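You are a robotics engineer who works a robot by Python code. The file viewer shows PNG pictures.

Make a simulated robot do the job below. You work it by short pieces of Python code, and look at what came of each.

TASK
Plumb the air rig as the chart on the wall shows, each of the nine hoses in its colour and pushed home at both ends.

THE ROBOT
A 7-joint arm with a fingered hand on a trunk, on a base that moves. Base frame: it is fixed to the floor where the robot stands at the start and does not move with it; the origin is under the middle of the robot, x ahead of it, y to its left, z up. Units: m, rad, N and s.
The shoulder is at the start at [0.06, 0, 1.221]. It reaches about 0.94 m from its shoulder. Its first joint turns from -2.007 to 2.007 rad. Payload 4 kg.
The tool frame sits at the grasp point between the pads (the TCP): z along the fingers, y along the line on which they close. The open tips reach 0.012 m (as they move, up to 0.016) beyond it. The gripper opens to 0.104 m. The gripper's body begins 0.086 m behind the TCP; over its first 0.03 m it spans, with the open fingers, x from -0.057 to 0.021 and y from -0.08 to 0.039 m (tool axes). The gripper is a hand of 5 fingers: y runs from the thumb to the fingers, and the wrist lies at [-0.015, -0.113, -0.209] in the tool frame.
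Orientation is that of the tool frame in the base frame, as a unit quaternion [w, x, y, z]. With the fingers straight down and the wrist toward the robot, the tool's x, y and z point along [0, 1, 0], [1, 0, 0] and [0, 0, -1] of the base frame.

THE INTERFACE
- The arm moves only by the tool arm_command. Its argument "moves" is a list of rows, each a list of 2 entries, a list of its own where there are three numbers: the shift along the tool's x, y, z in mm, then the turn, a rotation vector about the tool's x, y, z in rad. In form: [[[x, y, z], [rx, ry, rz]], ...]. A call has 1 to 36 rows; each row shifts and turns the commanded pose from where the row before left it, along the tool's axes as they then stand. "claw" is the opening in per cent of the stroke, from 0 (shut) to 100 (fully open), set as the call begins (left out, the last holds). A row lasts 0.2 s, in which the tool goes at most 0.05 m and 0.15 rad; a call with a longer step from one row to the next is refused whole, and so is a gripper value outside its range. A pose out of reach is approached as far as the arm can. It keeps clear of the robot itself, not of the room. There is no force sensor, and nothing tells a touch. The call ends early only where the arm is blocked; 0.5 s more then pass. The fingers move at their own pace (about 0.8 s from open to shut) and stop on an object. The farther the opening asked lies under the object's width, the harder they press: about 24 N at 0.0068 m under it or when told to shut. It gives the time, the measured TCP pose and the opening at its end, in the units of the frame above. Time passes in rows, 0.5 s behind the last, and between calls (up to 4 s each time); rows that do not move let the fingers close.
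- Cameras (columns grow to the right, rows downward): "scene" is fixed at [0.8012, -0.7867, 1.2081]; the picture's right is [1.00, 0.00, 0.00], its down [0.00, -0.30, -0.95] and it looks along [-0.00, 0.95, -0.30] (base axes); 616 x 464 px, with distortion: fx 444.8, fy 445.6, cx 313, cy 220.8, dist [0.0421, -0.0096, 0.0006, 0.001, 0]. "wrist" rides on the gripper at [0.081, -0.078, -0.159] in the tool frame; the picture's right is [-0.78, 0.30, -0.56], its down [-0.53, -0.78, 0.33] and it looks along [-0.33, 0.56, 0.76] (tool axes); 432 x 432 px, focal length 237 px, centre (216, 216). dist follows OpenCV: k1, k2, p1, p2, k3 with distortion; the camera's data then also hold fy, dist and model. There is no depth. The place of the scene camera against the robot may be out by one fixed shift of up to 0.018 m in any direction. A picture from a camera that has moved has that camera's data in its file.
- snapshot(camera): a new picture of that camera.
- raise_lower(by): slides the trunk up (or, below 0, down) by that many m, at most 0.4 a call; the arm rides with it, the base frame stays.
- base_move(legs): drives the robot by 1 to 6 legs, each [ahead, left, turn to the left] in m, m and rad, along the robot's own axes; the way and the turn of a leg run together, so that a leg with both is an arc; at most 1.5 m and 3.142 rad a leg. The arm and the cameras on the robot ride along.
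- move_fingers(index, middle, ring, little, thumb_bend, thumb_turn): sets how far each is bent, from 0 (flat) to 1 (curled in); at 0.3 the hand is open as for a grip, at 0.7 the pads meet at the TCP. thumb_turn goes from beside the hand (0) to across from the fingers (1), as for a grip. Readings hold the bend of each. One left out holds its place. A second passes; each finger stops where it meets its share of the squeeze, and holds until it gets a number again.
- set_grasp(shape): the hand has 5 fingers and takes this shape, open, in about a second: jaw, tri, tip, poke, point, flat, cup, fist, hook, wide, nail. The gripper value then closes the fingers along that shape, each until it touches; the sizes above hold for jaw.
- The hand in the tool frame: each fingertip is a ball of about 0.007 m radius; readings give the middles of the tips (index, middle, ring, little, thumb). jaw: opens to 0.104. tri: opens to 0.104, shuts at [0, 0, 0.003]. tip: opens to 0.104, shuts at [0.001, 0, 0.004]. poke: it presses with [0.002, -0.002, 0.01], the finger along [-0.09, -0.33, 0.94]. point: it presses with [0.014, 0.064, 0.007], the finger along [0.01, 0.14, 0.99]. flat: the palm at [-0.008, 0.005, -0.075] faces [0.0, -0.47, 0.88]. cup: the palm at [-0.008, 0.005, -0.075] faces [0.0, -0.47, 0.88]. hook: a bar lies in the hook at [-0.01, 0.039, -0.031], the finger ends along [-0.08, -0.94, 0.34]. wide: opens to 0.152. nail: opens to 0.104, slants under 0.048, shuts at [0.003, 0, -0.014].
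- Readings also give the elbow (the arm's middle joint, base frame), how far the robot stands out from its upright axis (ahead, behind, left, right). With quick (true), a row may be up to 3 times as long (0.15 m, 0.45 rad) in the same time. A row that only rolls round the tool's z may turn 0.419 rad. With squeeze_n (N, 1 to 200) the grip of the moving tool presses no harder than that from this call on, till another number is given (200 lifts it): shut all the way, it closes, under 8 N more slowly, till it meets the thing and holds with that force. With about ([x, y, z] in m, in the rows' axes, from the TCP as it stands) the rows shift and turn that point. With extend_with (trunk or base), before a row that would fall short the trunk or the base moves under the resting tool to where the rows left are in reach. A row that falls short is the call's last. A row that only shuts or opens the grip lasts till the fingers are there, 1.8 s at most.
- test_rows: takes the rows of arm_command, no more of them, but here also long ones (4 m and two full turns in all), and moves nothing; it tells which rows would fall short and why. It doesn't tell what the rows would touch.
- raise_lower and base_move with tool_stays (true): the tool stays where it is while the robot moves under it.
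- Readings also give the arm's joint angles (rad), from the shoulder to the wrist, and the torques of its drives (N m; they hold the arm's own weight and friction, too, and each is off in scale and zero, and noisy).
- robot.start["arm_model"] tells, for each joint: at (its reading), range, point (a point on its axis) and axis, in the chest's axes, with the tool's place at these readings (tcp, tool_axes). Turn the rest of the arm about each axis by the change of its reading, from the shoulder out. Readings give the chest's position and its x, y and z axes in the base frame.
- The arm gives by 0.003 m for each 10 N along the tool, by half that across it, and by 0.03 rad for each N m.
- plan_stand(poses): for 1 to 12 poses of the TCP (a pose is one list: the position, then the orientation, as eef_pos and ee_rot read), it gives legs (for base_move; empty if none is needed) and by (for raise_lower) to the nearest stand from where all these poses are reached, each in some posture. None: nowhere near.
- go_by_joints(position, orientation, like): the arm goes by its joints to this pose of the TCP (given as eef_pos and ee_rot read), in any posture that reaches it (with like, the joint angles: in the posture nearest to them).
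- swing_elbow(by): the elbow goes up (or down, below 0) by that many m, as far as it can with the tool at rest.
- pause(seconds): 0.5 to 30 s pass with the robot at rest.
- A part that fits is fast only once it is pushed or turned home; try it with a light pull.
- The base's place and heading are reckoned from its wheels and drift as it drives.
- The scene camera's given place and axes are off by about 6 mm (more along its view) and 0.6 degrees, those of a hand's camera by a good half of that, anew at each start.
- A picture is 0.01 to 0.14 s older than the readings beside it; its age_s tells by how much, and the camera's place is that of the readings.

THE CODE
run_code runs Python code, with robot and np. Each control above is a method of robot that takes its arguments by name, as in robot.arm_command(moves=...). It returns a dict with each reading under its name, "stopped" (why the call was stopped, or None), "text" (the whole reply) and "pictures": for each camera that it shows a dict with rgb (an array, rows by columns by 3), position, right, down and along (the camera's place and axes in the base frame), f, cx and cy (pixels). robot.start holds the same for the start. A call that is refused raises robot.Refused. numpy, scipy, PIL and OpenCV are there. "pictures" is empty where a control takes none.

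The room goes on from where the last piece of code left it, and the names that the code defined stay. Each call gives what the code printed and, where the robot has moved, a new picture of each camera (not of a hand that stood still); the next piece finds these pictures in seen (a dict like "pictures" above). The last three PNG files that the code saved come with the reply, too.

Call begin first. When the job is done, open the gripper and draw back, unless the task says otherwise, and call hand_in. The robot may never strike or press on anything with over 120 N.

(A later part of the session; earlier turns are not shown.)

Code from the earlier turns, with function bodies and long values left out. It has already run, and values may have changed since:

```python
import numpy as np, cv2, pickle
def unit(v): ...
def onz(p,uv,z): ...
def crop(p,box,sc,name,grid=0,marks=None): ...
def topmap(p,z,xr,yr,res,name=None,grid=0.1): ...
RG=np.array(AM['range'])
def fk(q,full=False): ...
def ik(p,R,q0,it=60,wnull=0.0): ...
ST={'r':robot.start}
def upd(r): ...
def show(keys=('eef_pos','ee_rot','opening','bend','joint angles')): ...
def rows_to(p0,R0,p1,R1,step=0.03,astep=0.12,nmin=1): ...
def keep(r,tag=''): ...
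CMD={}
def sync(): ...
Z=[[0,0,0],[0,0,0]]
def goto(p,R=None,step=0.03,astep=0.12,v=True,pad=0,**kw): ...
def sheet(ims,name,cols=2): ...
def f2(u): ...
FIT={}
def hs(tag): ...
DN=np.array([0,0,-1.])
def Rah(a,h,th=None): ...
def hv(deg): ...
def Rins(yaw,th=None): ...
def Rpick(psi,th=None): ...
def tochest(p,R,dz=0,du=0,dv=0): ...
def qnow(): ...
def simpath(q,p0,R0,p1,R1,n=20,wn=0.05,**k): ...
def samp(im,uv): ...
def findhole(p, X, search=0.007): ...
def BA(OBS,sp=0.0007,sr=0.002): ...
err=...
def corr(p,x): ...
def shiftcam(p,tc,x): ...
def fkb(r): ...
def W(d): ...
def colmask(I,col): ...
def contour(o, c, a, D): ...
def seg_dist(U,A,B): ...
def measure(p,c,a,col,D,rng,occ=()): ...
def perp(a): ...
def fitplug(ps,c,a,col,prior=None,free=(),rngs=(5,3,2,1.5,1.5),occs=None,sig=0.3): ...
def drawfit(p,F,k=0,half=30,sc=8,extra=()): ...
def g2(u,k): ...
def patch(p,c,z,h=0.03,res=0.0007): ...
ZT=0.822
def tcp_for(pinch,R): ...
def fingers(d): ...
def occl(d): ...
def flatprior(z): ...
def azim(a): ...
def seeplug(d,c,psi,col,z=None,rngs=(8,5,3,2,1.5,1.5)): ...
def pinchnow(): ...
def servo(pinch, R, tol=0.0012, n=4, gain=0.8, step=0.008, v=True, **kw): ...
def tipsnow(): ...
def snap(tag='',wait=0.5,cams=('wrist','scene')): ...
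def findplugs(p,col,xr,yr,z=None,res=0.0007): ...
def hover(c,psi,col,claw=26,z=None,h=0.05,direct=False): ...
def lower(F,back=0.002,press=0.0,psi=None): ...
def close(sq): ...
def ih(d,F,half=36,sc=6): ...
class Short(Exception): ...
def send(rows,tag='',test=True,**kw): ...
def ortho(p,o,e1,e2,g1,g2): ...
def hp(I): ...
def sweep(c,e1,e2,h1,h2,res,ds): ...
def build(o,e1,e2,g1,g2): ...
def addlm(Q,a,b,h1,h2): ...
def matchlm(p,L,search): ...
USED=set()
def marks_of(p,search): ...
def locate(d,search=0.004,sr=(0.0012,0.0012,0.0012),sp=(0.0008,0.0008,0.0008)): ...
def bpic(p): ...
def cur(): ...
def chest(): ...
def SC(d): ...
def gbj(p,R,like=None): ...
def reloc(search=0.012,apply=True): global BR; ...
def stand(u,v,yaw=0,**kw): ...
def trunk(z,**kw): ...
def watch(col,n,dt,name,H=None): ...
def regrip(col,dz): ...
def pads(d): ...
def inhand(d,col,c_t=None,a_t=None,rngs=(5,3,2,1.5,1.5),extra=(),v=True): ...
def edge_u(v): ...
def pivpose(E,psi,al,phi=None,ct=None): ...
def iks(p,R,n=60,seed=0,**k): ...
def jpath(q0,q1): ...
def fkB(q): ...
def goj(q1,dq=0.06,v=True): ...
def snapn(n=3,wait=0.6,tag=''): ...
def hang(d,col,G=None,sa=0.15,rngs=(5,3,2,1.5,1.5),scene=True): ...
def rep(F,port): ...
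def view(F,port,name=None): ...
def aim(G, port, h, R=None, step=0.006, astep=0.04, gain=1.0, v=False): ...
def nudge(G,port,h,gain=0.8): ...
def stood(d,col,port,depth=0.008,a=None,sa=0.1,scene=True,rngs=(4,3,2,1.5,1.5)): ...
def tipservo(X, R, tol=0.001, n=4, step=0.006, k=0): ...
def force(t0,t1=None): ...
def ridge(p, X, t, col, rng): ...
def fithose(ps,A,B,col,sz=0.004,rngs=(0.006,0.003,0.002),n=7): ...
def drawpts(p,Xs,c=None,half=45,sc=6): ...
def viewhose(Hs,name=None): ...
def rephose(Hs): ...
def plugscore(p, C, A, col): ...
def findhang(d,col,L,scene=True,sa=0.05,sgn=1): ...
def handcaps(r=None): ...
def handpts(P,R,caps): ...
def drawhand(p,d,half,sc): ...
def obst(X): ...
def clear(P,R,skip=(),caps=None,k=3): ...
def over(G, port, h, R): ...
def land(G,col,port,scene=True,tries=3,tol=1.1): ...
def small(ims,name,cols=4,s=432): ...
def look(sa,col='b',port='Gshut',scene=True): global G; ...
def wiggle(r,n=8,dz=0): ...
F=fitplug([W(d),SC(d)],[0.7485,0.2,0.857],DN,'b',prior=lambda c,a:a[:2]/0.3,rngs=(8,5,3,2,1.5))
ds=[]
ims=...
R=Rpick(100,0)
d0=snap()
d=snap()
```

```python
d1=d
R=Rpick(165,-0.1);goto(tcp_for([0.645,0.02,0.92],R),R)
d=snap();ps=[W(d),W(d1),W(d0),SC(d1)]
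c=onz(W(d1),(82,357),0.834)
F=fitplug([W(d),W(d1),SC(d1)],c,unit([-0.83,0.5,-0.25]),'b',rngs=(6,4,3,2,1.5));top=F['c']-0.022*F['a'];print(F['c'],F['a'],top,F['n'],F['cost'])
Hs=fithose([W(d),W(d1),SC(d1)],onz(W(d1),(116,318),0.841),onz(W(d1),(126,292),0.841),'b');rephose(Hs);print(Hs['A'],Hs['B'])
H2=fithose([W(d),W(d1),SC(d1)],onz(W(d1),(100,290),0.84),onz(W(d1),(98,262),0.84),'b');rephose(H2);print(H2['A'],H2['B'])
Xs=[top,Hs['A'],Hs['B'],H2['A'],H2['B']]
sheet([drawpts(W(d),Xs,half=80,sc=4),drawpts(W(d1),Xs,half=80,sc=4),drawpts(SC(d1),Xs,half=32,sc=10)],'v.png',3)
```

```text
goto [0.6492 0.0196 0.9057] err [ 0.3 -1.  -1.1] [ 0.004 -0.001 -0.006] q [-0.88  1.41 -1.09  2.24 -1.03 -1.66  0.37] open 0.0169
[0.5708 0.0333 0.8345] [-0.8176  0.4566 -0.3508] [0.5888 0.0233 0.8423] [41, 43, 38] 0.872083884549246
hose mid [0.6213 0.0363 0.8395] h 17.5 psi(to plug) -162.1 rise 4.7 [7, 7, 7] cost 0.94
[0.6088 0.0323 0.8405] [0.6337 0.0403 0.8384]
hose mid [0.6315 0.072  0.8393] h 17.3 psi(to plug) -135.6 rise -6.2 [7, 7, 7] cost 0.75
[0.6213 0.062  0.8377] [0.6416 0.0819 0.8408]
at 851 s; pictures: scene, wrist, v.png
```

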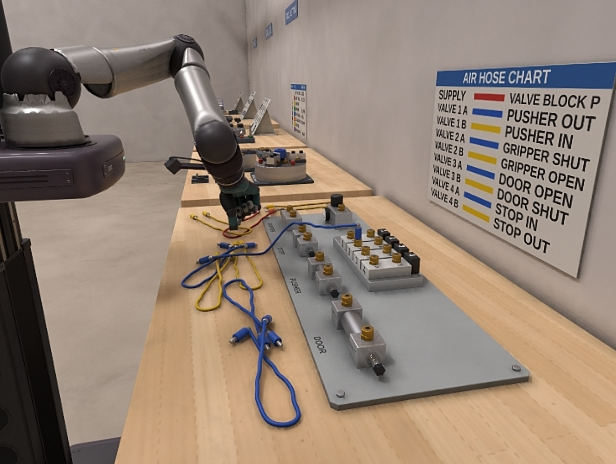

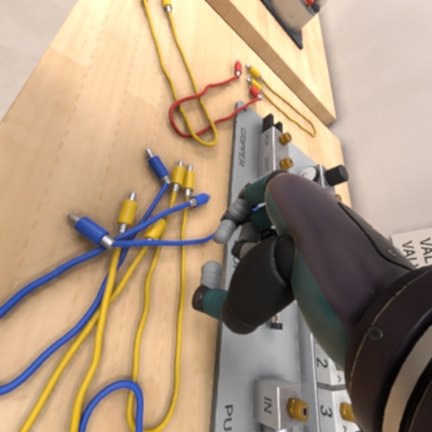

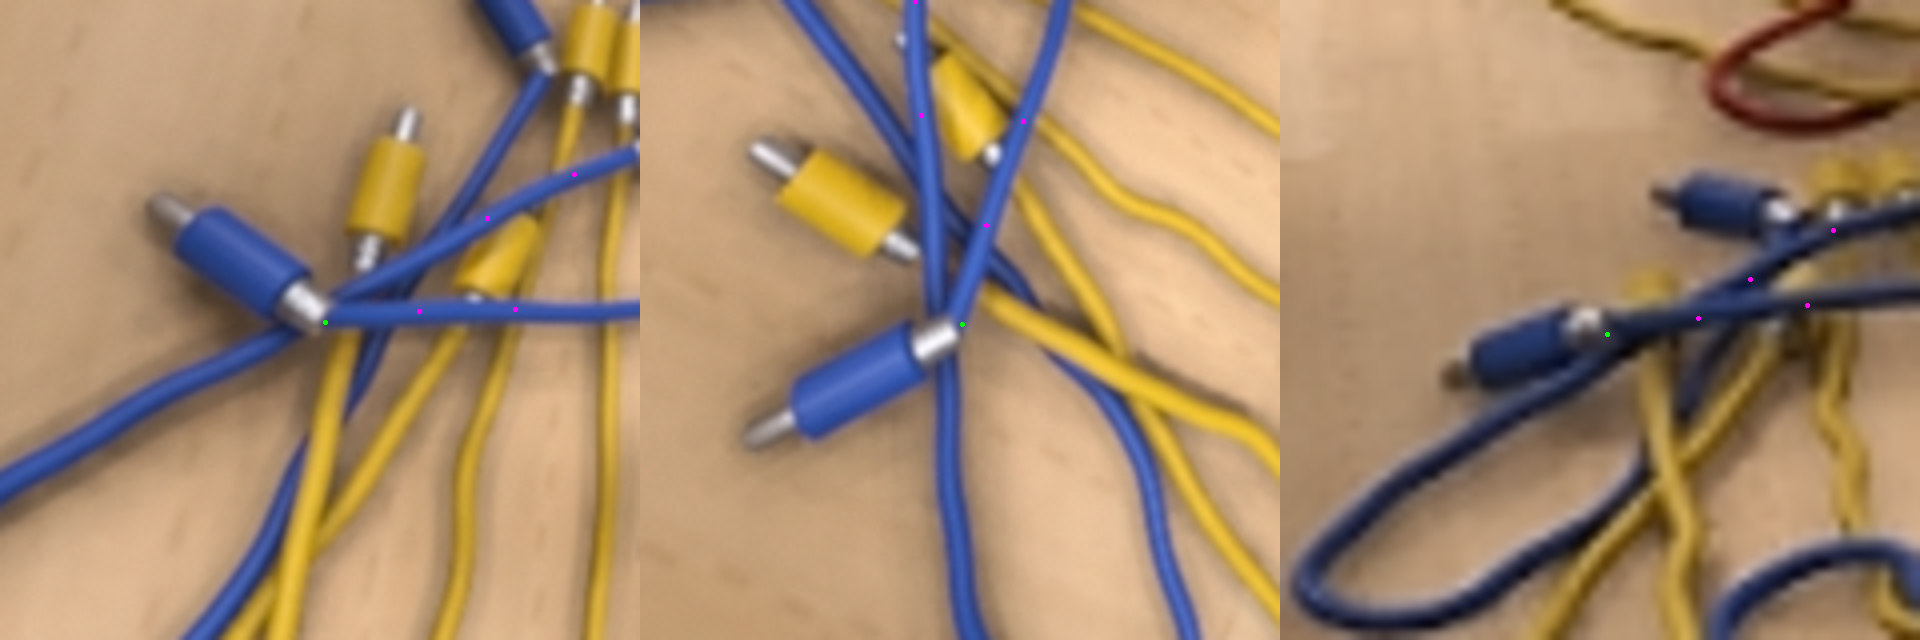

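```python
def trystand(poses,cands,q0=None):
    c,CR=chest()
    for u,v,z in cands:
        q=qnow() if q0 is None else np.array(q0);p0,R0=cur();k=dict(du=u-c[0],dv=v-c[1],dz=z-c[2])
        q,e=ik(*tochest(p0,R0,**k),q,it=80,wnull=0.05);o=[]
        for p,R in poses:
            q,me,mm=simpath(q,p0,R0,p,R,n=12,**k);p0,R0=np.array(p),R;o.append('%s e%.0f m%.2f'%(np.round(q,1).tolist(),me*1000,mm))
        print((u,v,z),' | '.join(o))
print(chest()[0],RG.T)
g=np.array([0.6003,0.027,0.8415]);R=Rpick(195,-0.1)
trystand([(tcp_for(g,R),R),([0.78,0.19,0.93],Rpick(90,-0.3))],[(0.27,-0.05,1.22),(0.1,-0.05,1.22),(0.1,-0.25,1.22),(0.2,-0.25,1.22),(0.2,-0.25,1.1),(0.1,-0.05,1.1),(0.15,-0.15,1.35)])
```

```text
[ 0.2683 -0.0505  1.2195] [[-1.9548 -0.3142 -2.5656  0.0349 -2.8623 -2.0071 -3.002 ]
 [ 1.9548  2.7053  2.5656  2.6529  2.8623  2.0071  3.002 ]]
(0.27, -0.05, 1.22) [-0.5, 1.2, -0.5, 2.1, -1.4, -1.2, -0.2] e0 m0.42 | [-1.4, 1.2, -0.9, 1.7, 0.4, 0.3, 0.5] e0 m0.45
(0.1, -0.05, 1.22) [-0.4, 1.3, -0.7, 1.5, -1.6, -1.3, 0.2] e0 m0.58 | [-0.5, 1.2, 0.1, 1.1, -1.1, 0.7, 1.2] e0 m0.81
(0.1, -0.25, 1.22) [-0.8, 1.4, -0.7, 1.4, -1.4, -1.2, 0.6] e0 m0.82 | [-0.7, 1.6, -2.1, 0.0, -1.8, -1.2, 3.0] e287 m0.00
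(0.2, -0.25, 1.22) [-0.9, 1.3, -0.6, 1.8, -1.3, -1.1, 0.4] e0 m0.75 | [-1.0, 1.3, -0.2, 0.8, -0.6, 0.9, 1.2] e0 m0.78
(0.2, -0.25, 1.1) [-1.0, 0.9, -0.7, 1.9, -1.5, -1.1, 0.5] e0 m0.65 | [-1.2, 1.7, -2.1, 0.8, -1.6, -1.4, 3.0] e161 m0.00
(0.1, -0.05, 1.1) [-0.5, 1.0, -0.7, 1.7, -1.8, -1.3, 0.4] e0 m0.53 | [-1.1, 1.6, -1.7, 1.2, -1.8, -1.0, 3.0] e11 m0.00
(0.15, -0.15, 1.35) [-0.7, 1.6, -0.6, 1.4, -1.2, -1.2, 0.2] e0 m0.76 | [-1.0, 1.6, -0.6, 0.8, -0.1, 0.6, 1.0] e0 m0.81
at 851 s; pictures: none, as the robot has not moved
```

```python
def elbow(by):
    r=upd(robot.swing_elbow(by=float(by)));print('elbow',qnow().round(2),np.round(r['elbow'],3),err(CMD['p'],CMD['R'])[0].round(1))
print(ST['r']['elbow']);elbow(0.15)
t=unit(Hs['A']-Hs['B']);g=Hs['A']+t*(np.dot(top-Hs['A'],t)-0.011);print(g)
R=Rpick(195,-0.1)
goto(tcp_for(g+[0,0,0.05],R),R,claw=14)
goto(tcp_for(g+[0,0,0.025],R),R,step=0.01,v=False)
servo(g+[0,0,0.012],R,tol=0.0015,n=2)
d2=d;d=snap();i_,t_=fingers(d)
H3=fithose([W(d),W(d2),W(d1),SC(d1)],g+0.002*t,g-0.016*t,'b',rngs=(0.003,0.002));rephose(H3);print(H3['A'])
sheet([drawpts(W(d),[g,i_,t_,H3['A'],H3['B']],half=54,sc=6),drawpts(SC(d),[g,i_,t_],half=32,sc=10)],'v.png')
```

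```text
[0.4873, 0.3306, 1.2779]
elbow [-0.44  0.94 -0.6   2.24 -1.29 -1.08  0.12] [0.555 0.198 1.427] [ 1.3 -0.5 -1.1]
[0.5985 0.0289 0.8414]
goto [0.6023 0.0307 0.8772] err [-0.7  0.8 -0.6] [-0.004 -0.003 -0.003] q [-0.47  1.04 -0.58  2.18 -1.55 -1.14 -0.16] open 0.0144
servo [0.5985 0.0289 0.8534] err [-0.   0.   0.2] [-0.002 -0.003 -0.001] tries 1 open 0.0144
hose mid [0.6053 0.0308 0.8416] h 19.6 psi(to plug) -159.1 rise 3.1 [4, 7, 7, 7] cost 1.50
[0.5968 0.0276 0.8421]
at 857 s; pictures: scene, wrist, v.png
```

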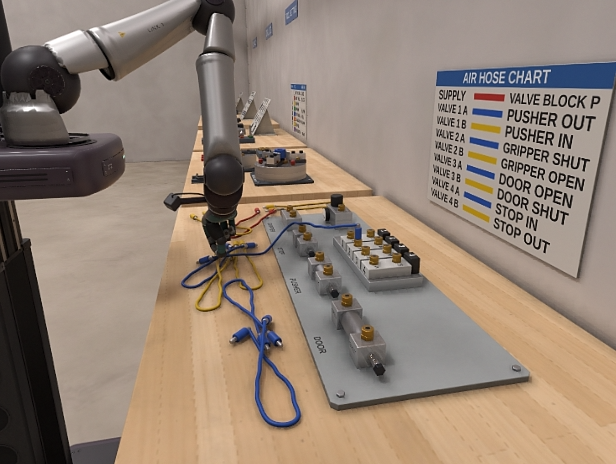

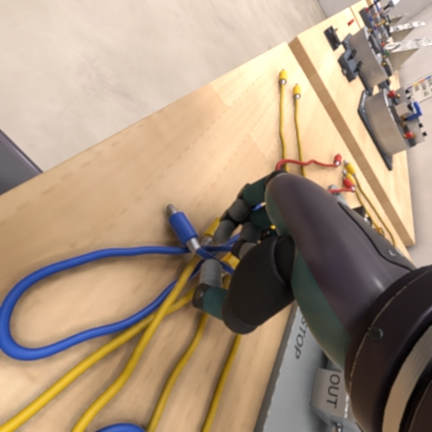

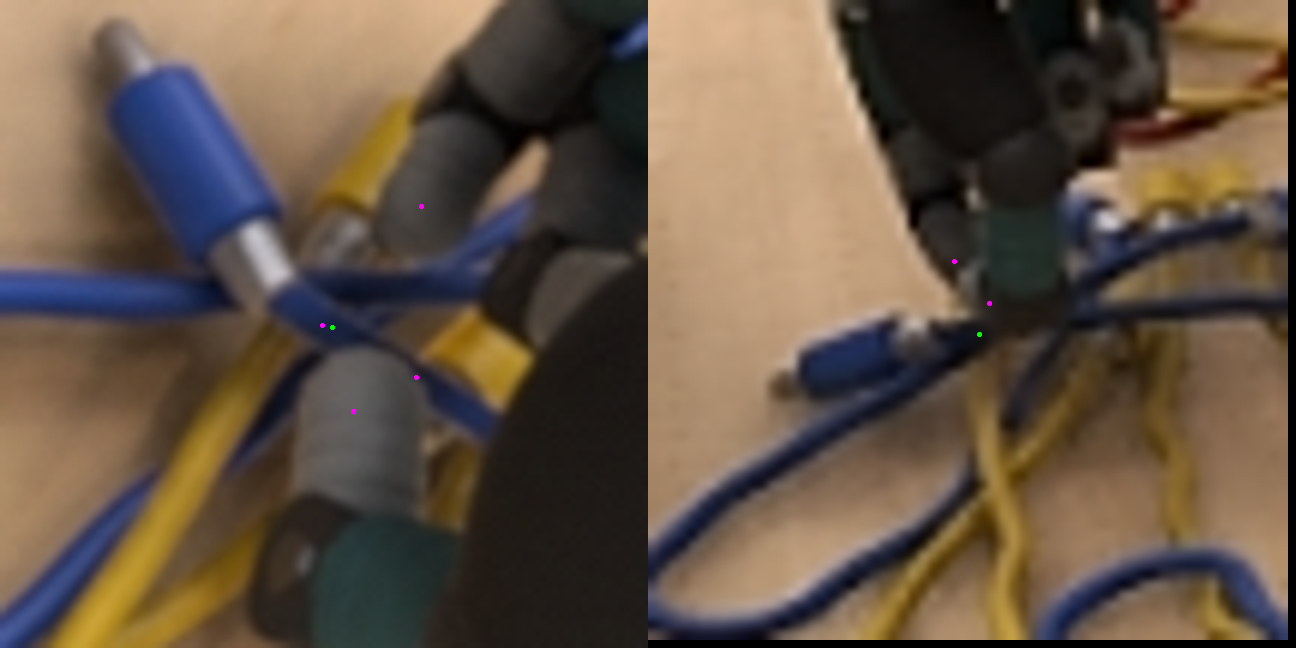

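```python
goto(CMD['p']+[0,0,-0.012],step=0.003,v=False);print(pinchnow()-g)
close(5)
d=snap();i_,t_=fingers(d);ims=[drawpts(W(d),[g,i_,t_],half=54,sc=5)]
goto(CMD['p']+[0,0,0.016],step=0.004,v=False)
goto(CMD['p']+[0,0,0.04],step=0.008,v=False)
d=snap();i_,t_=fingers(d);ims+=[drawpts(W(d),[pinchnow(),i_,t_],half=54,sc=5),drawpts(SC(d),[pinchnow()],half=54,sc=5)];sheet(ims,'v.png',3)
```

```text
[-0.0002 -0.0005  0.0007]
closed 0.0001 [0.0045, 0.0033, -0.0134] [0.0027, -0.0124, -0.0148]
at 866 s; pictures: scene, wrist, v.png
```

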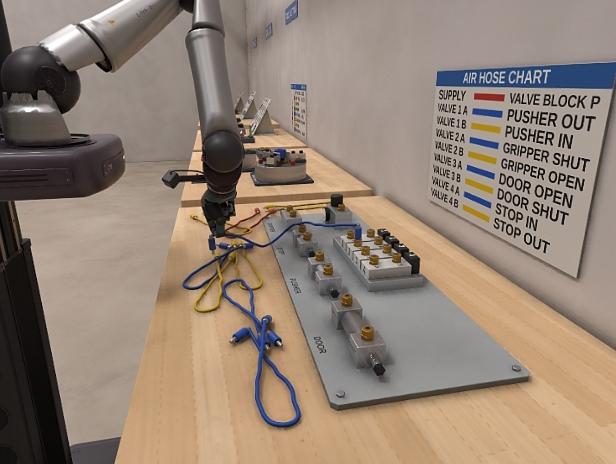

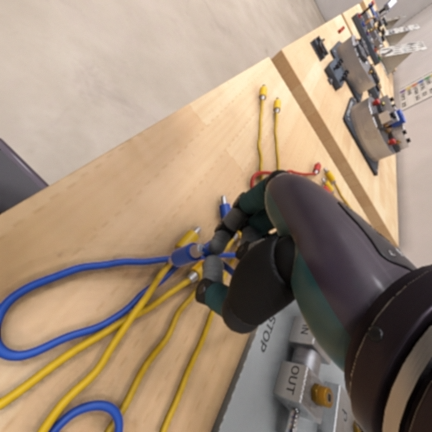

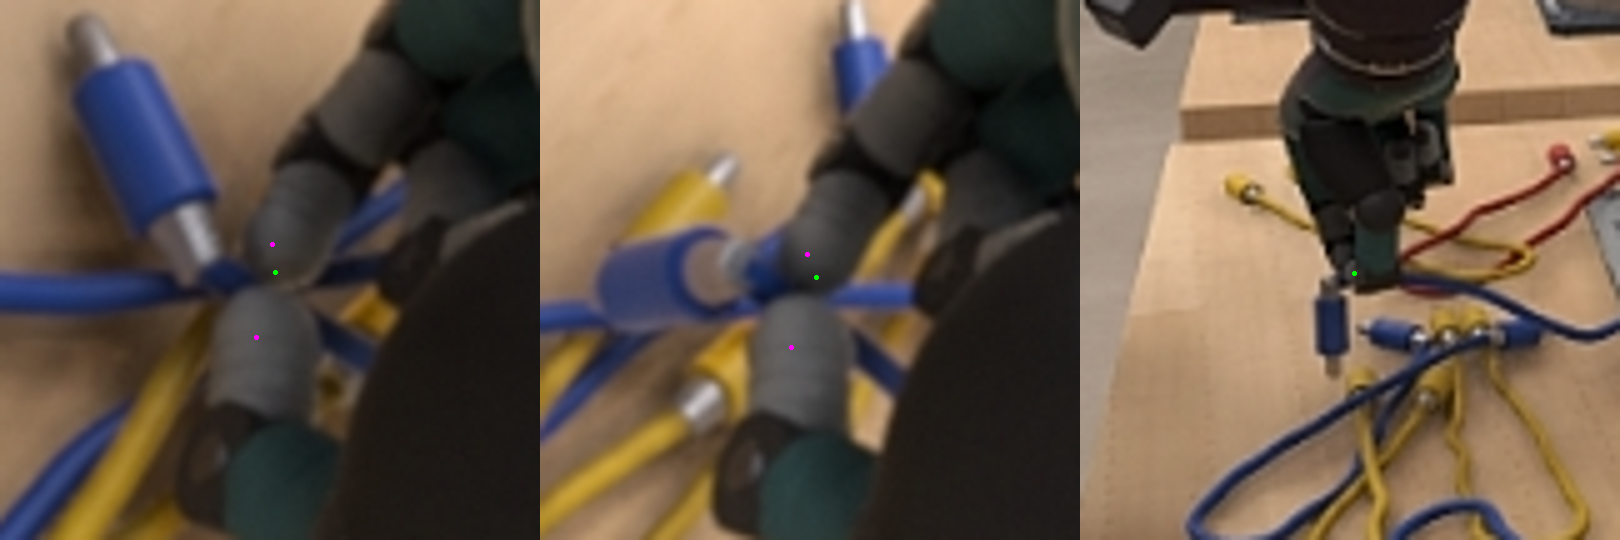

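```python
G=findhang(d,'b',0.012);print(G['score'],G['top_t'],G['n'],G['cost'],G['a'])
R=Rpick(180,-0.15);goto(tcp_for([0.66,0.1,0.97],R),R,step=0.015,astep=0.08)
R=Rpick(160,-0.3);p=over(G,'Gshut',0.02,R);print(clear(p-[0,0,0.033],R))
goto(p+[0,0,0.025],R,step=0.015,astep=0.08)
goto(p,R,step=0.008,v=False)
d=snapn(2);G=findhang(d,'b',0.012);rep(G,'Gshut');view(G,'Gshut','v.png')
```

```text
1.121055919677214 [ 0.0146 -0.0051 -0.0159] [24, 36] 0.3011573628846501 [-0.0143  0.0557 -0.9983]
goto [0.6649 0.1007 0.956 ] err [ 2.3  0.4 -0.2] [ 0.003 -0.003 -0.005] q [-0.68  0.77 -0.62  2.17 -1.47 -1.    0.28] open 0.0001
[(27.9, 'fitGshut'), (35.9, 'fitGopen'), (45.4, 'blkGshut')]
goto [0.8265 0.2191 0.9649] err [ 1.4 -2.5 -1.5] [-0.    -0.004 -0.003] q [-0.81  0.91 -0.54  1.73 -1.24 -0.59  0.7 ] open 0.0001
tip-port [ 1.9  0.8 19. ] centre [2.5 1.1] lean deg [-1.3 -0.6] top_t [ 13.7  -4.3 -16.1] [37, 31] lm 4 cost 0.52 sd [0.2 0.1 0.3]
at 879 s; pictures: scene, wrist, v.png
```

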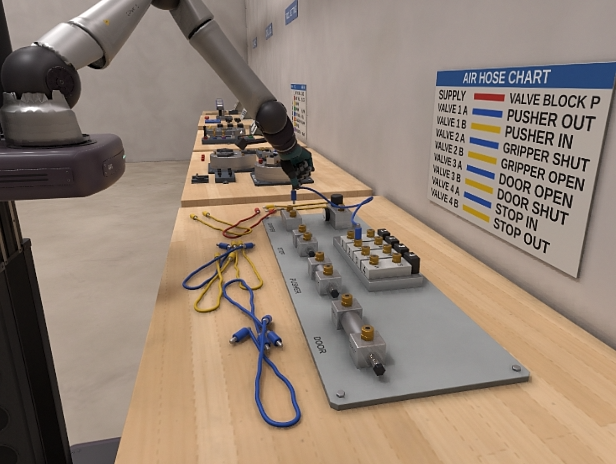

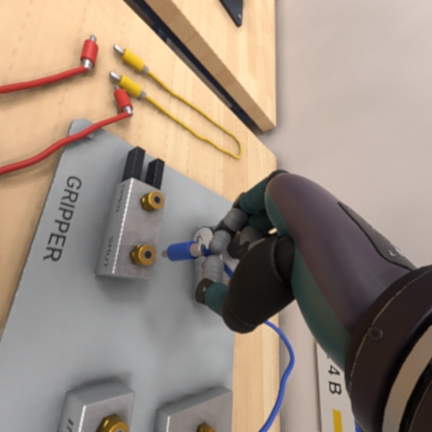

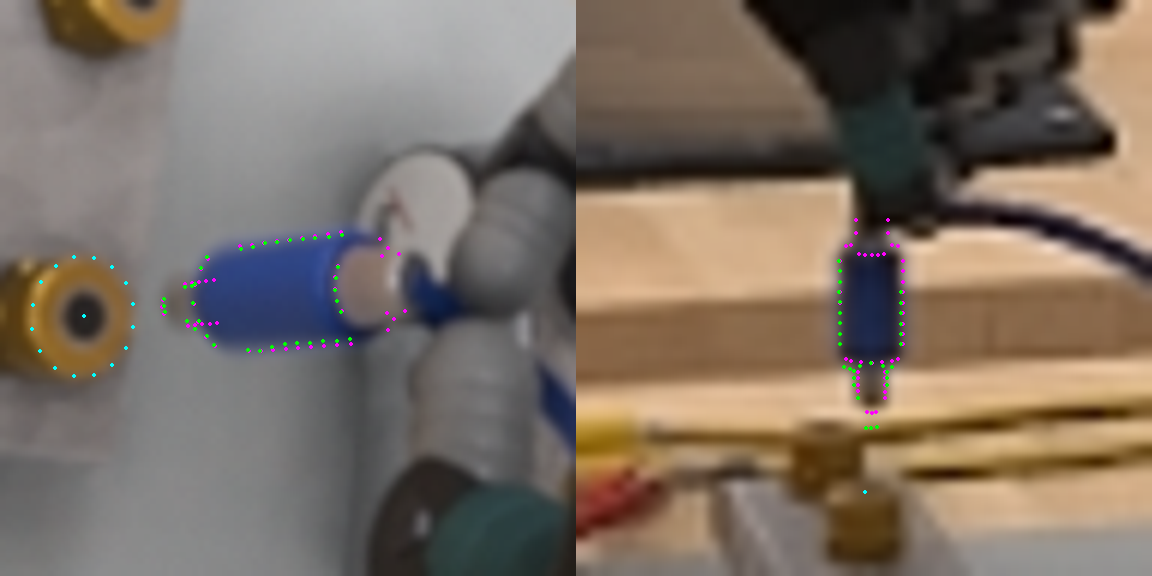

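```python
src='''
def land(G,col,port,scene=True,tries=2,tol=1.1,npush=5):
    ims=[]
    def look(sa,dz=0):
        G['top_t']=G['top_t']+CMD['R'].T@[0,0,dz]
        d=snapn(2);F=hang(d,col,G,sa=sa,scene=scene);rep(F,port);F['d']=d;return F
    e=lambda:(G['tip']-FIT[port])*1000
    def good(): return G['n'][0]>=14 and G['cost']<1.6 and (not scene or G['n'][1]>=8)
    def done(ok):
        G['ok']=ok;G['ims']=ims+view(G,port);return G
    for k in range(tries):
        if e()[2]>12: nudge(G,port,0.008,gain=0.9);G=look(0.04)
        for i in range(4):
            if not good() or np.linalg.norm(e()[:2])>12: print('poor fit');return done(False)
            if i and np.linalg.norm(e()[:2])<tol and e()[2]<5.5: break
            nudge(G,port,0.0035,gain=0.8);G=look(0.04)
        ims+=view(G,port)
        nudge(G,port,-0.0045,gain=0.5);G=look(0.15,0.001)
        if e()[2]<-1.2 and np.linalg.norm(e()[:2])<2.3:
            for j in range(npush):
                if not good() or np.linalg.norm(G['a'][:2])>0.3: print('poor fit or lean');return done(False)
                if e()[2]<-7: return done(True)
                top=G['c']-0.02*G['a'];s_=(FIT[port]-top)*[0.6,0.6,0];s_[2]=-0.0035
                goto(CMD['p']+s_,step=0.002,v=False);G=look(0.15,0.0015)
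            return done(e()[2]<-7)
        print('missed');ims+=view(G,port)
        goto(CMD['p']+[0,0,0.011],step=0.003,v=False);G['a']=DN;G=look(0.04,-0.001)
    return done(False)
def small(ims,name,cols=4,s=432): sheet([i.resize((s,s)) for i in ims],name,cols)
'''
open('lib25.py','w').write(src);exec(src)
G=land(G,'b','Gshut');print(G['ok']);small(G['ims'],'v.png')
```

```text
tip-port [1.2 0.7 6.2] centre [1.6 0.8] lean deg [-1.1 -0.1] top_t [ 13.8  -4.4 -16.3] [37, 30] lm 4 cost 0.34 sd [0.2 0.1 0.3]
tip-port [-0.3  0.2  5.9] centre [0.1 0.1] lean deg [-0.8  0.4] top_t [ 13.8  -4.6 -16.4] [37, 29] lm 4 cost 0.30 sd [0.2 0.1 0.3]
tip-port [-0.2 -0.3  2.8] centre [ 0.5 -0.1] lean deg [-1.6 -0.4] top_t [ 13.8  -4.4 -16.3] [35, 29] lm 3 cost 0.32 sd [0.2 0.1 0.3]
tip-port [-0.5 -0.1 -1.7] centre [-0.2  0.5] lean deg [-0.5 -1.4] top_t [ 13.2  -4.1 -17.6] [34, 24] lm 3 cost 0.26 sd [0.2 0.1 0.3]
tip-port [-0.4 -0.1 -2.9] centre [0.6 0.3] lean deg [-2.3 -0.9] top_t [ 12.1  -3.6 -19.9] [31, 23] lm 3 cost 0.26 sd [0.2 0.1 0.3]
tip-port [-1.  -0.4 -3.8] centre [ 0.6 -0. ] lean deg [-3.6 -0.9] top_t [ 10.4  -2.6 -21.4] [34, 19] lm 3 cost 0.23 sd [0.3 0.1 0.4]
tip-port [-0.8 -0.4 -6.4] centre [ 0.3 -0.5] lean deg [-2.5  0.2] top_t [ 10.2  -2.6 -21.6] [31, 13] lm 3 cost 0.23 sd [0.3 0.1 0.4]
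tip-port [-1.1 -0.4 -7.3] centre [-0.8  0.4] lean deg [-0.6 -1.8] top_t [ 10.4  -2.8 -23.3] [33, 14] lm 3 cost 0.36 sd [0.3 0.1 0.4]
True
at 892 s; pictures: scene, wrist, v.png
```

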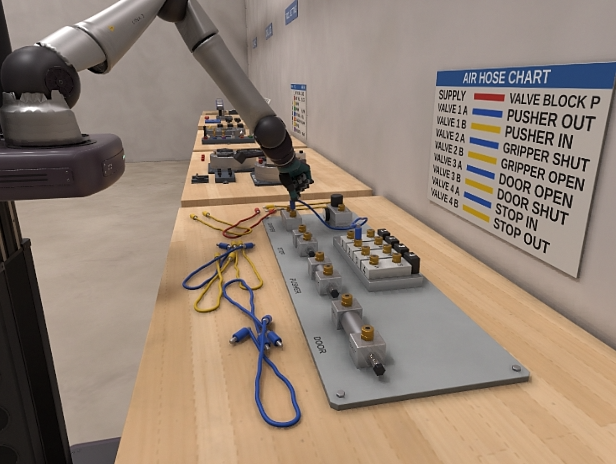

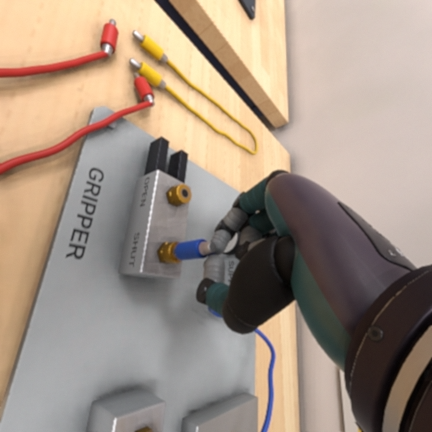

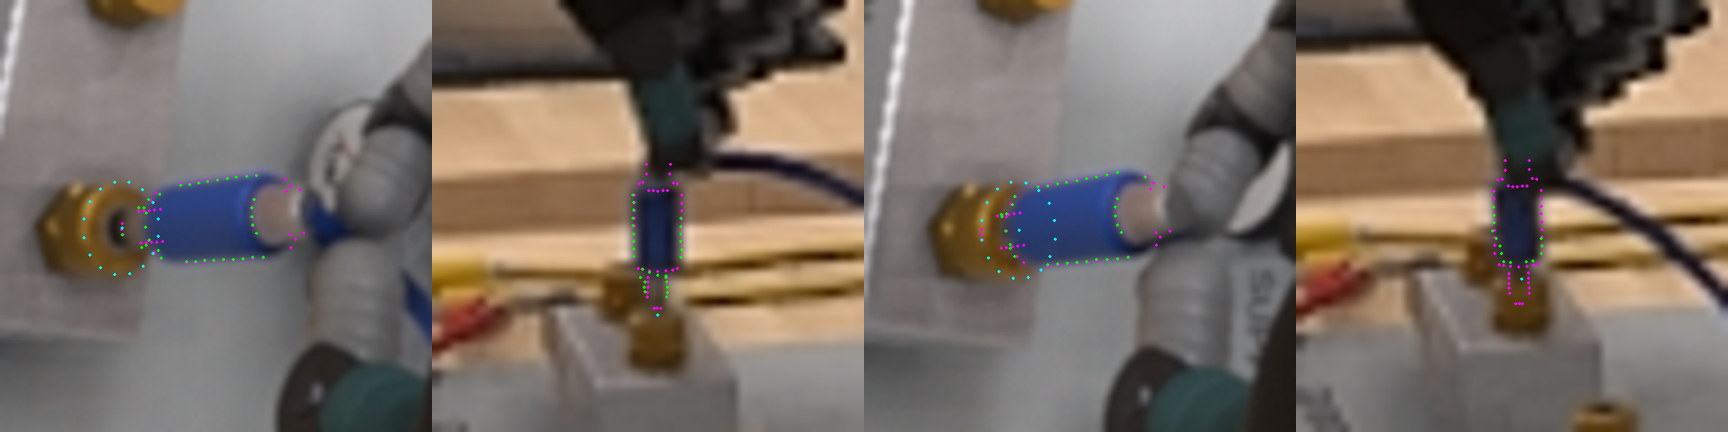

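```python
src='''
def stood(d,col,port,depth=0.008,a=None,sa=0.1,scene=True,rngs=(4,3,2,1.5,1.5)):
    x,n,pw=locate(d);P,R=d['tool'];i,t=fingers(d)
    oc=[(i,i+R@[0,0.02,-0.004],0.007),(t,t+R@[0,-0.022,0],0.008)] if d['r']['shape']=='nail' else []
    a=DN if a is None else a;c=FIT[port]-a*(0.0252-depth)
    def prior(c,a):
        m=c+a*(FIT[port][2]-0.003-c[2])/a[2]
        return np.r_[a[:2]/sa,(m-FIT[port])[:2]/0.0005]
    ps=[pw]+([SC(d)] if scene else [])
    F=fitplug(ps,c,a,col,prior=prior,rngs=rngs,occs=[(),oc][:len(ps)])
    F['top_t']=R.T@(F['c']-0.022*F['a']-P);F['ps']=ps;F['nl']=n;F['x']=x;F['depth']=(FIT[port]-F['tip'])[2]*1000;return F
def force(t0,t1=None):
    t1=np.array(ST['r']['joint torques']) if t1 is None else t1
    P,RR,ps,ax=fk(qnow(),True);J=np.cross(ax,P-ps);w=np.array([1,1,1,1.5,3,3,3.])
    f=np.linalg.lstsq(J*w[:,None],-(t1-np.array(t0))*w,rcond=None)[0]
    return chest()[1]@f
def tipservo(X,R,tol=0.001,n=4,step=0.006,k=0):
    t=np.array(ST['r']['fingertips'][k]);goto(np.array(X)-R@t,R,step=step,v=False)
    for i in range(n):
        P,RR=cur();e=np.array(X)-(P+RR@t)
        if np.linalg.norm(e[:2])<tol and abs(e[2])<0.002: break
        goto(CMD['p']+0.8*e,R,v=False)
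    P,RR=cur();print('tip err',((P+RR@t-X)*1000).round(1))
def release(col,port,scene=True,claw=22):
    USED.add(port)
    goto(CMD['p']+[0,0,0.002],step=0.002,v=False);send([Z]*5,claw=claw)
    goto(CMD['p']+[0,0,0.02],step=0.004,v=False);goto(CMD['p']+[0,0,0.025],step=0.008,v=False)
    d=snapn(2);S=stood(d,col,port,scene=scene);rep(S,port);S['ims']=view(S,port);return S
TIPT=np.array([0.002,-0.0005,0.0035])
def press(col,port,psi=None,tilt=0,scene=True,fmax=20,S=None):
    psi=azim(CMD['R'][:,0]) if psi is None else psi;R=Rpick(psi,tilt);X=FIT[port]+[0,0,0.05];ims=[]
    if ST['r']['shape']!='poke':
        z=max(CMD['p'][2],FIT[port][2]+0.09);goto([CMD['p'][0],CMD['p'][1],z],step=0.015,v=False)
        upd(robot.set_grasp(shape='poke'))
    goto(X+[0,0,0.03]-R@TIPT,R,step=0.015,astep=0.08,v=False,pad=3)
    d=snapn(2);S=stood(d,col,port,scene=scene);rep(S,port)
    if not(S['depth']>5 and np.linalg.norm(S['a'][:2])<0.2 and S['n'][0]>=12):
        print('not standing as expected');S['ims']=view(S,port);S['ok']=False;return S
    X[:2]+=0.4*(S['c']-0.022*S['a']-FIT[port])[:2]
    t=np.array(ST['r']['fingertips'][0]);goto(X+[0,0,0.004]-R@t,R,step=0.008,v=False)
    d=snap(wait=0.5);x,n,_=locate(d);P,RR=d['tool'];e=X+[0,0,0.004]-(P+x[3:]+RR@t)
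    off=(P+x[3:]+RR@t)-(cur()[0]+cur()[1]@t);off=0.5*off
    tipservo(X-off,R);T0=np.array(ST['r']['joint torques']);e0=err(CMD['p'],R)[0]
    for k in range(9):
        P,RR=cur();tp=P+RR@t+off;s_=(X-tp)*[0.6,0.6,0];s_[2]=-0.004 if k<3 else -0.003
        goto(CMD['p']+s_,step=0.002,v=False)
        P,RR=cur();tp=P+RR@np.array(ST['r']['fingertips'][0])+off;f=force(T0);gv=(err(CMD['p'],R)[0]-e0)[2]
        print('  tip',((tp-FIT[port])*1000).round(1),'F',f.round(0),'give %.1f'%gv)
        hz=(tp-FIT[port])[2]*1000
        if np.linalg.norm((tp-X)[:2])>0.005 or hz<35 or f[2]>32 or gv>18: print('stop');break
        if f[2]>fmax and hz<42: break
    d=snapn(2);S=stood(d,col,port,depth=0.012,scene=scene);ims+=view(S,port)
    P,RR=cur();goto(X+[0,0,0.002]-R@t,step=0.003,v=False);goto(CMD['p']+[0,0,0.03],step=0.01,v=False)
    d=snapn(2);S=stood(d,col,port,depth=0.012,scene=scene);rep(S,port);S['ims']=ims+view(S,port);S['ok']=S['depth']>11.5
    if S['ok']: HOME[port]=round(S['depth'],1)
    return S
'''
HOME={'2A':13.4}
open('lib26.py','w').write(src);exec(src)
S=release('b','Gshut');ims=S['ims']
if S['depth']>5:
    S=press('b','Gshut');ims+=S['ims'];print(S['ok'])
small(ims,'v.png')
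```

```text
tip-port [-0.3 -0.2 -6.6] centre [-0.5  0.7] lean deg [ 0.4 -2. ] top_t [22.8  0.5 18.9] [30, 34] lm 4 cost 0.70 sd [0.2 0.1 0.4]
tip-port [-0.5 -0.5 -6.4] centre [-0.5  0.5] lean deg [ 0.  -2.3] top_t [ 3.3  0.4 42.9] [32, 33] lm 3 cost 0.63 sd [0.2 0.1 0.4]
tip err [-0.7  0.3 -0.2]
  tip [ 2.  -0.6 46. ] F [-0. -0.  3.] give 0.2
  tip [-0.2 -1.1 45.8] F [-0.  0. 10.] give 3.8
  tip [-1.5 -0.3 46.4] F [-0.  0. 14.] give 7.1
  tip [-2.1  1.6 43.5] F [ 0.  0. 19.] give 8.9
  tip [-1.2  0.8 42.5] F [ 2.  1. 21.] give 10.6
  tip [-1.3  0.7 42.5] F [ 1.  1. 26.] give 13.6
Traceback (most recent call last):
  File "code118", line 62, in <module>
    S=press('b','Gshut');ims+=S['ims'];print(S['ok'])
Short: t: 910.9
eef_pos: [0.7383, 0.3942, 0.9284]
ee_rot: [0.001, 0.063, 0.998, 0.007]
opening: 0.0
shape: poke
bend: [0.71, 0.93, 0.95, 0.96, 1.0, 1.0]
fingertips: [[0.0022, 0.0001, 0.0026], [-0.0093, -0.0038, -0.0468], [-0.0246, -0.007, -0.0549], [-0.0371, -0.007, -0.0623], [0.0059, -0.0027, -0.0412]]
joint angles: [-0.675, 1.012, -0.471, 1.6, -1.504, -0.799, 1.044]
joint torques: [0.98, -3.59, -1.69, 2.88, -2.41, 1.63, -0.65]
elbow: [0.5165, 0.2506, 1.4035]
joints allow a turn about the tool's z of: [3.84, -5.236]
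trunk travel left (down, up): [-0.8, 0.19]
robot x, y, heading: [0.2747, 0.0084, 0.222]
stands out: [0.605, 0.276, 0.318, 0.276]
chest position: [0.273, 0.0082, 1.2197]
chest axes: [[0.9755, 0.2199, 0.0002], [-0.2199, 0.9755, -0.0007], [-0.0003, 0.0007, 1.0]]
at 911 s; pictures: scene, wrist
```

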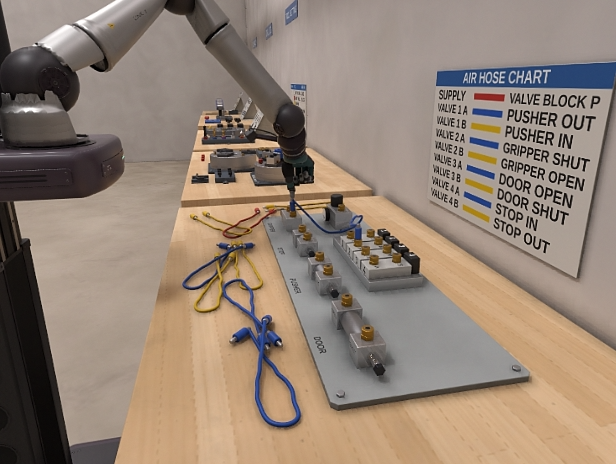

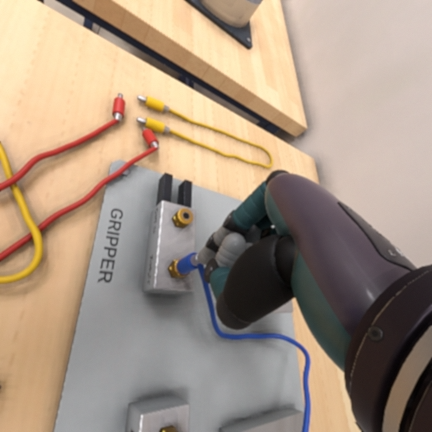

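```python
d=snapn(2);S=stood(d,'b','Gshut',depth=0.012);rep(S,'Gshut');ims=view(S,'Gshut');print(fingers(d)[0]-FIT['Gshut'],S['x'])
src=open('lib17.py').read().replace("test=True,**kw):","test=True,lim=15,**kw):").replace("np.linalg.norm(e[0])>15 or np.linalg.norm(e[1])>0.06","np.linalg.norm(e[0])>lim or np.linalg.norm(e[1])>0.004*lim")
open('lib17.py','w').write(src);exec(src)
send(rows_to(CMD['p'],CMD['R'],CMD['p']+[0,0,0.021],CMD['R'],0.003)+rows_to(CMD['p'],CMD['R'],CMD['p']+[0,0,0.03],CMD['R'],0.01),lim=40);upd(robot.pause(seconds=0.5));sync()
d=snapn(2);S=stood(d,'b','Gshut',depth=0.012);rep(S,'Gshut');ims+=view(S,'Gshut');small(ims,'v.png')
```

```text
tip-port [  0.4  -0.3 -11.8] centre [-0.9  0.3] lean deg [ 2.9 -1.5] top_t [3.5 1.3 7.3] [34, 32] lm 3 cost 0.72 sd [0.2 0.1 0.4]
[-0.0012 -0.0007  0.0401] [ 0.0005  0.     -0.0003  0.0004  0.0024  0.0009]
tip-port [  0.4   0.2 -11.9] centre [-0.6  0.1] lean deg [2.3 0.2] top_t [ 1.6  4.1 44.6] [35, 31] lm 4 cost 0.68 sd [0.2 0.1 0.4]
at 915 s; pictures: scene, wrist, v.png
```

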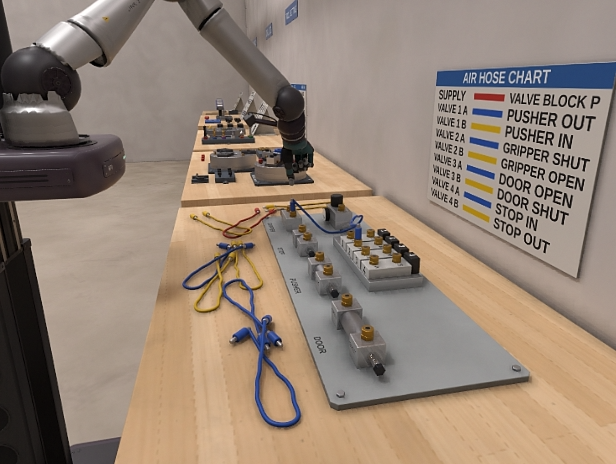

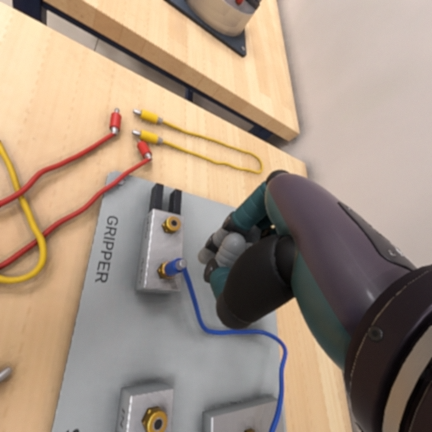

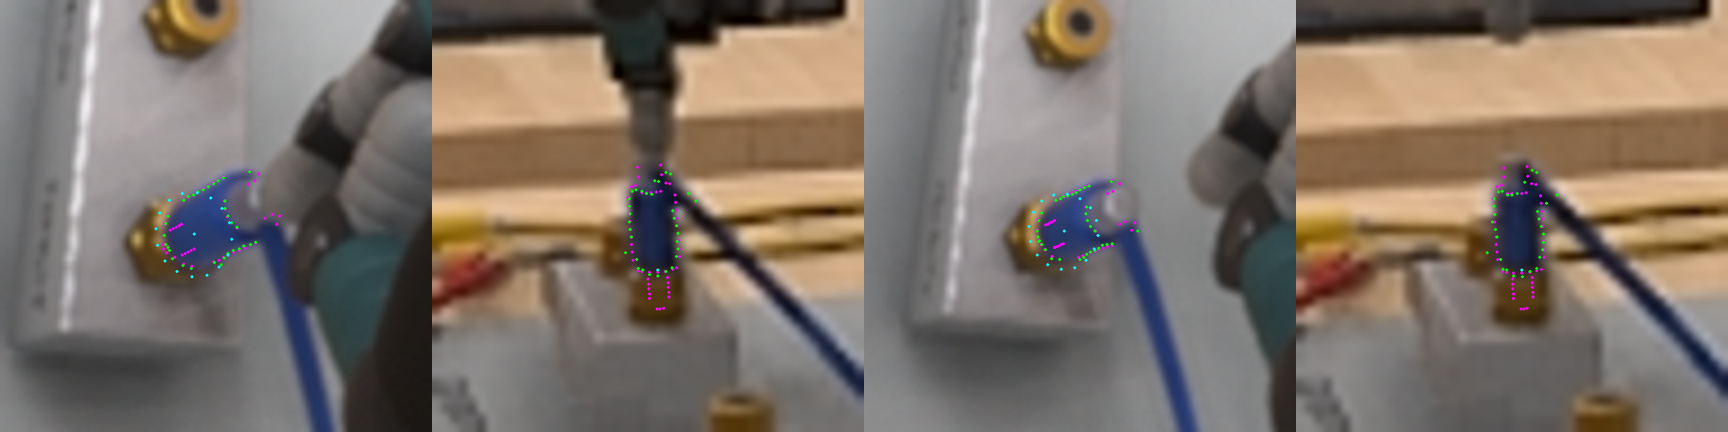

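```python
HOME['Gshut']=11.9
src=open('lib26.py').read().replace("goto(CMD['p']+s_,step=0.002,v=False)\n        P,RR=cur();tp=P+RR@np","goto(CMD['p']+s_,step=0.002,v=False,lim=30)\n        P,RR=cur();tp=P+RR@np").replace("goto(X+[0,0,0.002]-R@t,step=0.003,v=False)","goto(X+[0,0,0.002]-R@t,step=0.003,v=False,lim=30)").replace("if f[2]>fmax and hz<42: break","if k==1: h1=hz\n        if k>1 and f[2]>fmax and (hz<h1-3 or hz<41.5): break").replace("f[2]>32","f[2]>29").replace("S['ok']=S['depth']>11.5","S['ok']=S['depth']>11.2 and S['depth']-dep0>3.5").replace("    X[:2]+=0.4","    dep0=S['depth'];X[:2]+=0.4")
open('lib26.py','w').write(src);exec(src)
goto(CMD['p']+[0,0,0.06],step=0.02,v=False);upd(robot.set_grasp(shape='nail'))
R=Rpick(100,0);goto([0.86,-0.02,1.08],R,claw=16)
da=snap();topmap(W(da),0.89,(0.72,1.08),(-0.22,0.34),0.0006,'t.png',grid=0.05)
goto([0.66,-0.2,1.06],R);db=snap();topmap(W(db),ZT+0.006,(0.45,0.85),(-0.55,0.25),0.0005,'t2.png',grid=0.05)
crop(da['wrist'],(0,0,432,432),2,'w.png')
```

```text
goto [ 0.86 -0.02  1.08] err [-1.6 -1.4  1.7] [-0.002 -0.007 -0.005] q [-0.68  0.67 -0.89  1.84 -1.71 -0.56  1.86] open 0.0169
goto [ 0.66 -0.2   1.06] err [-1.9 -1.1  1.7] [-0.    -0.006 -0.002] q [-0.24  0.45 -1.05  2.29 -1.61 -0.85  1.03] open 0.0171
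at 923 s; pictures: scene, wrist, t.png, t2.png, w.png
```

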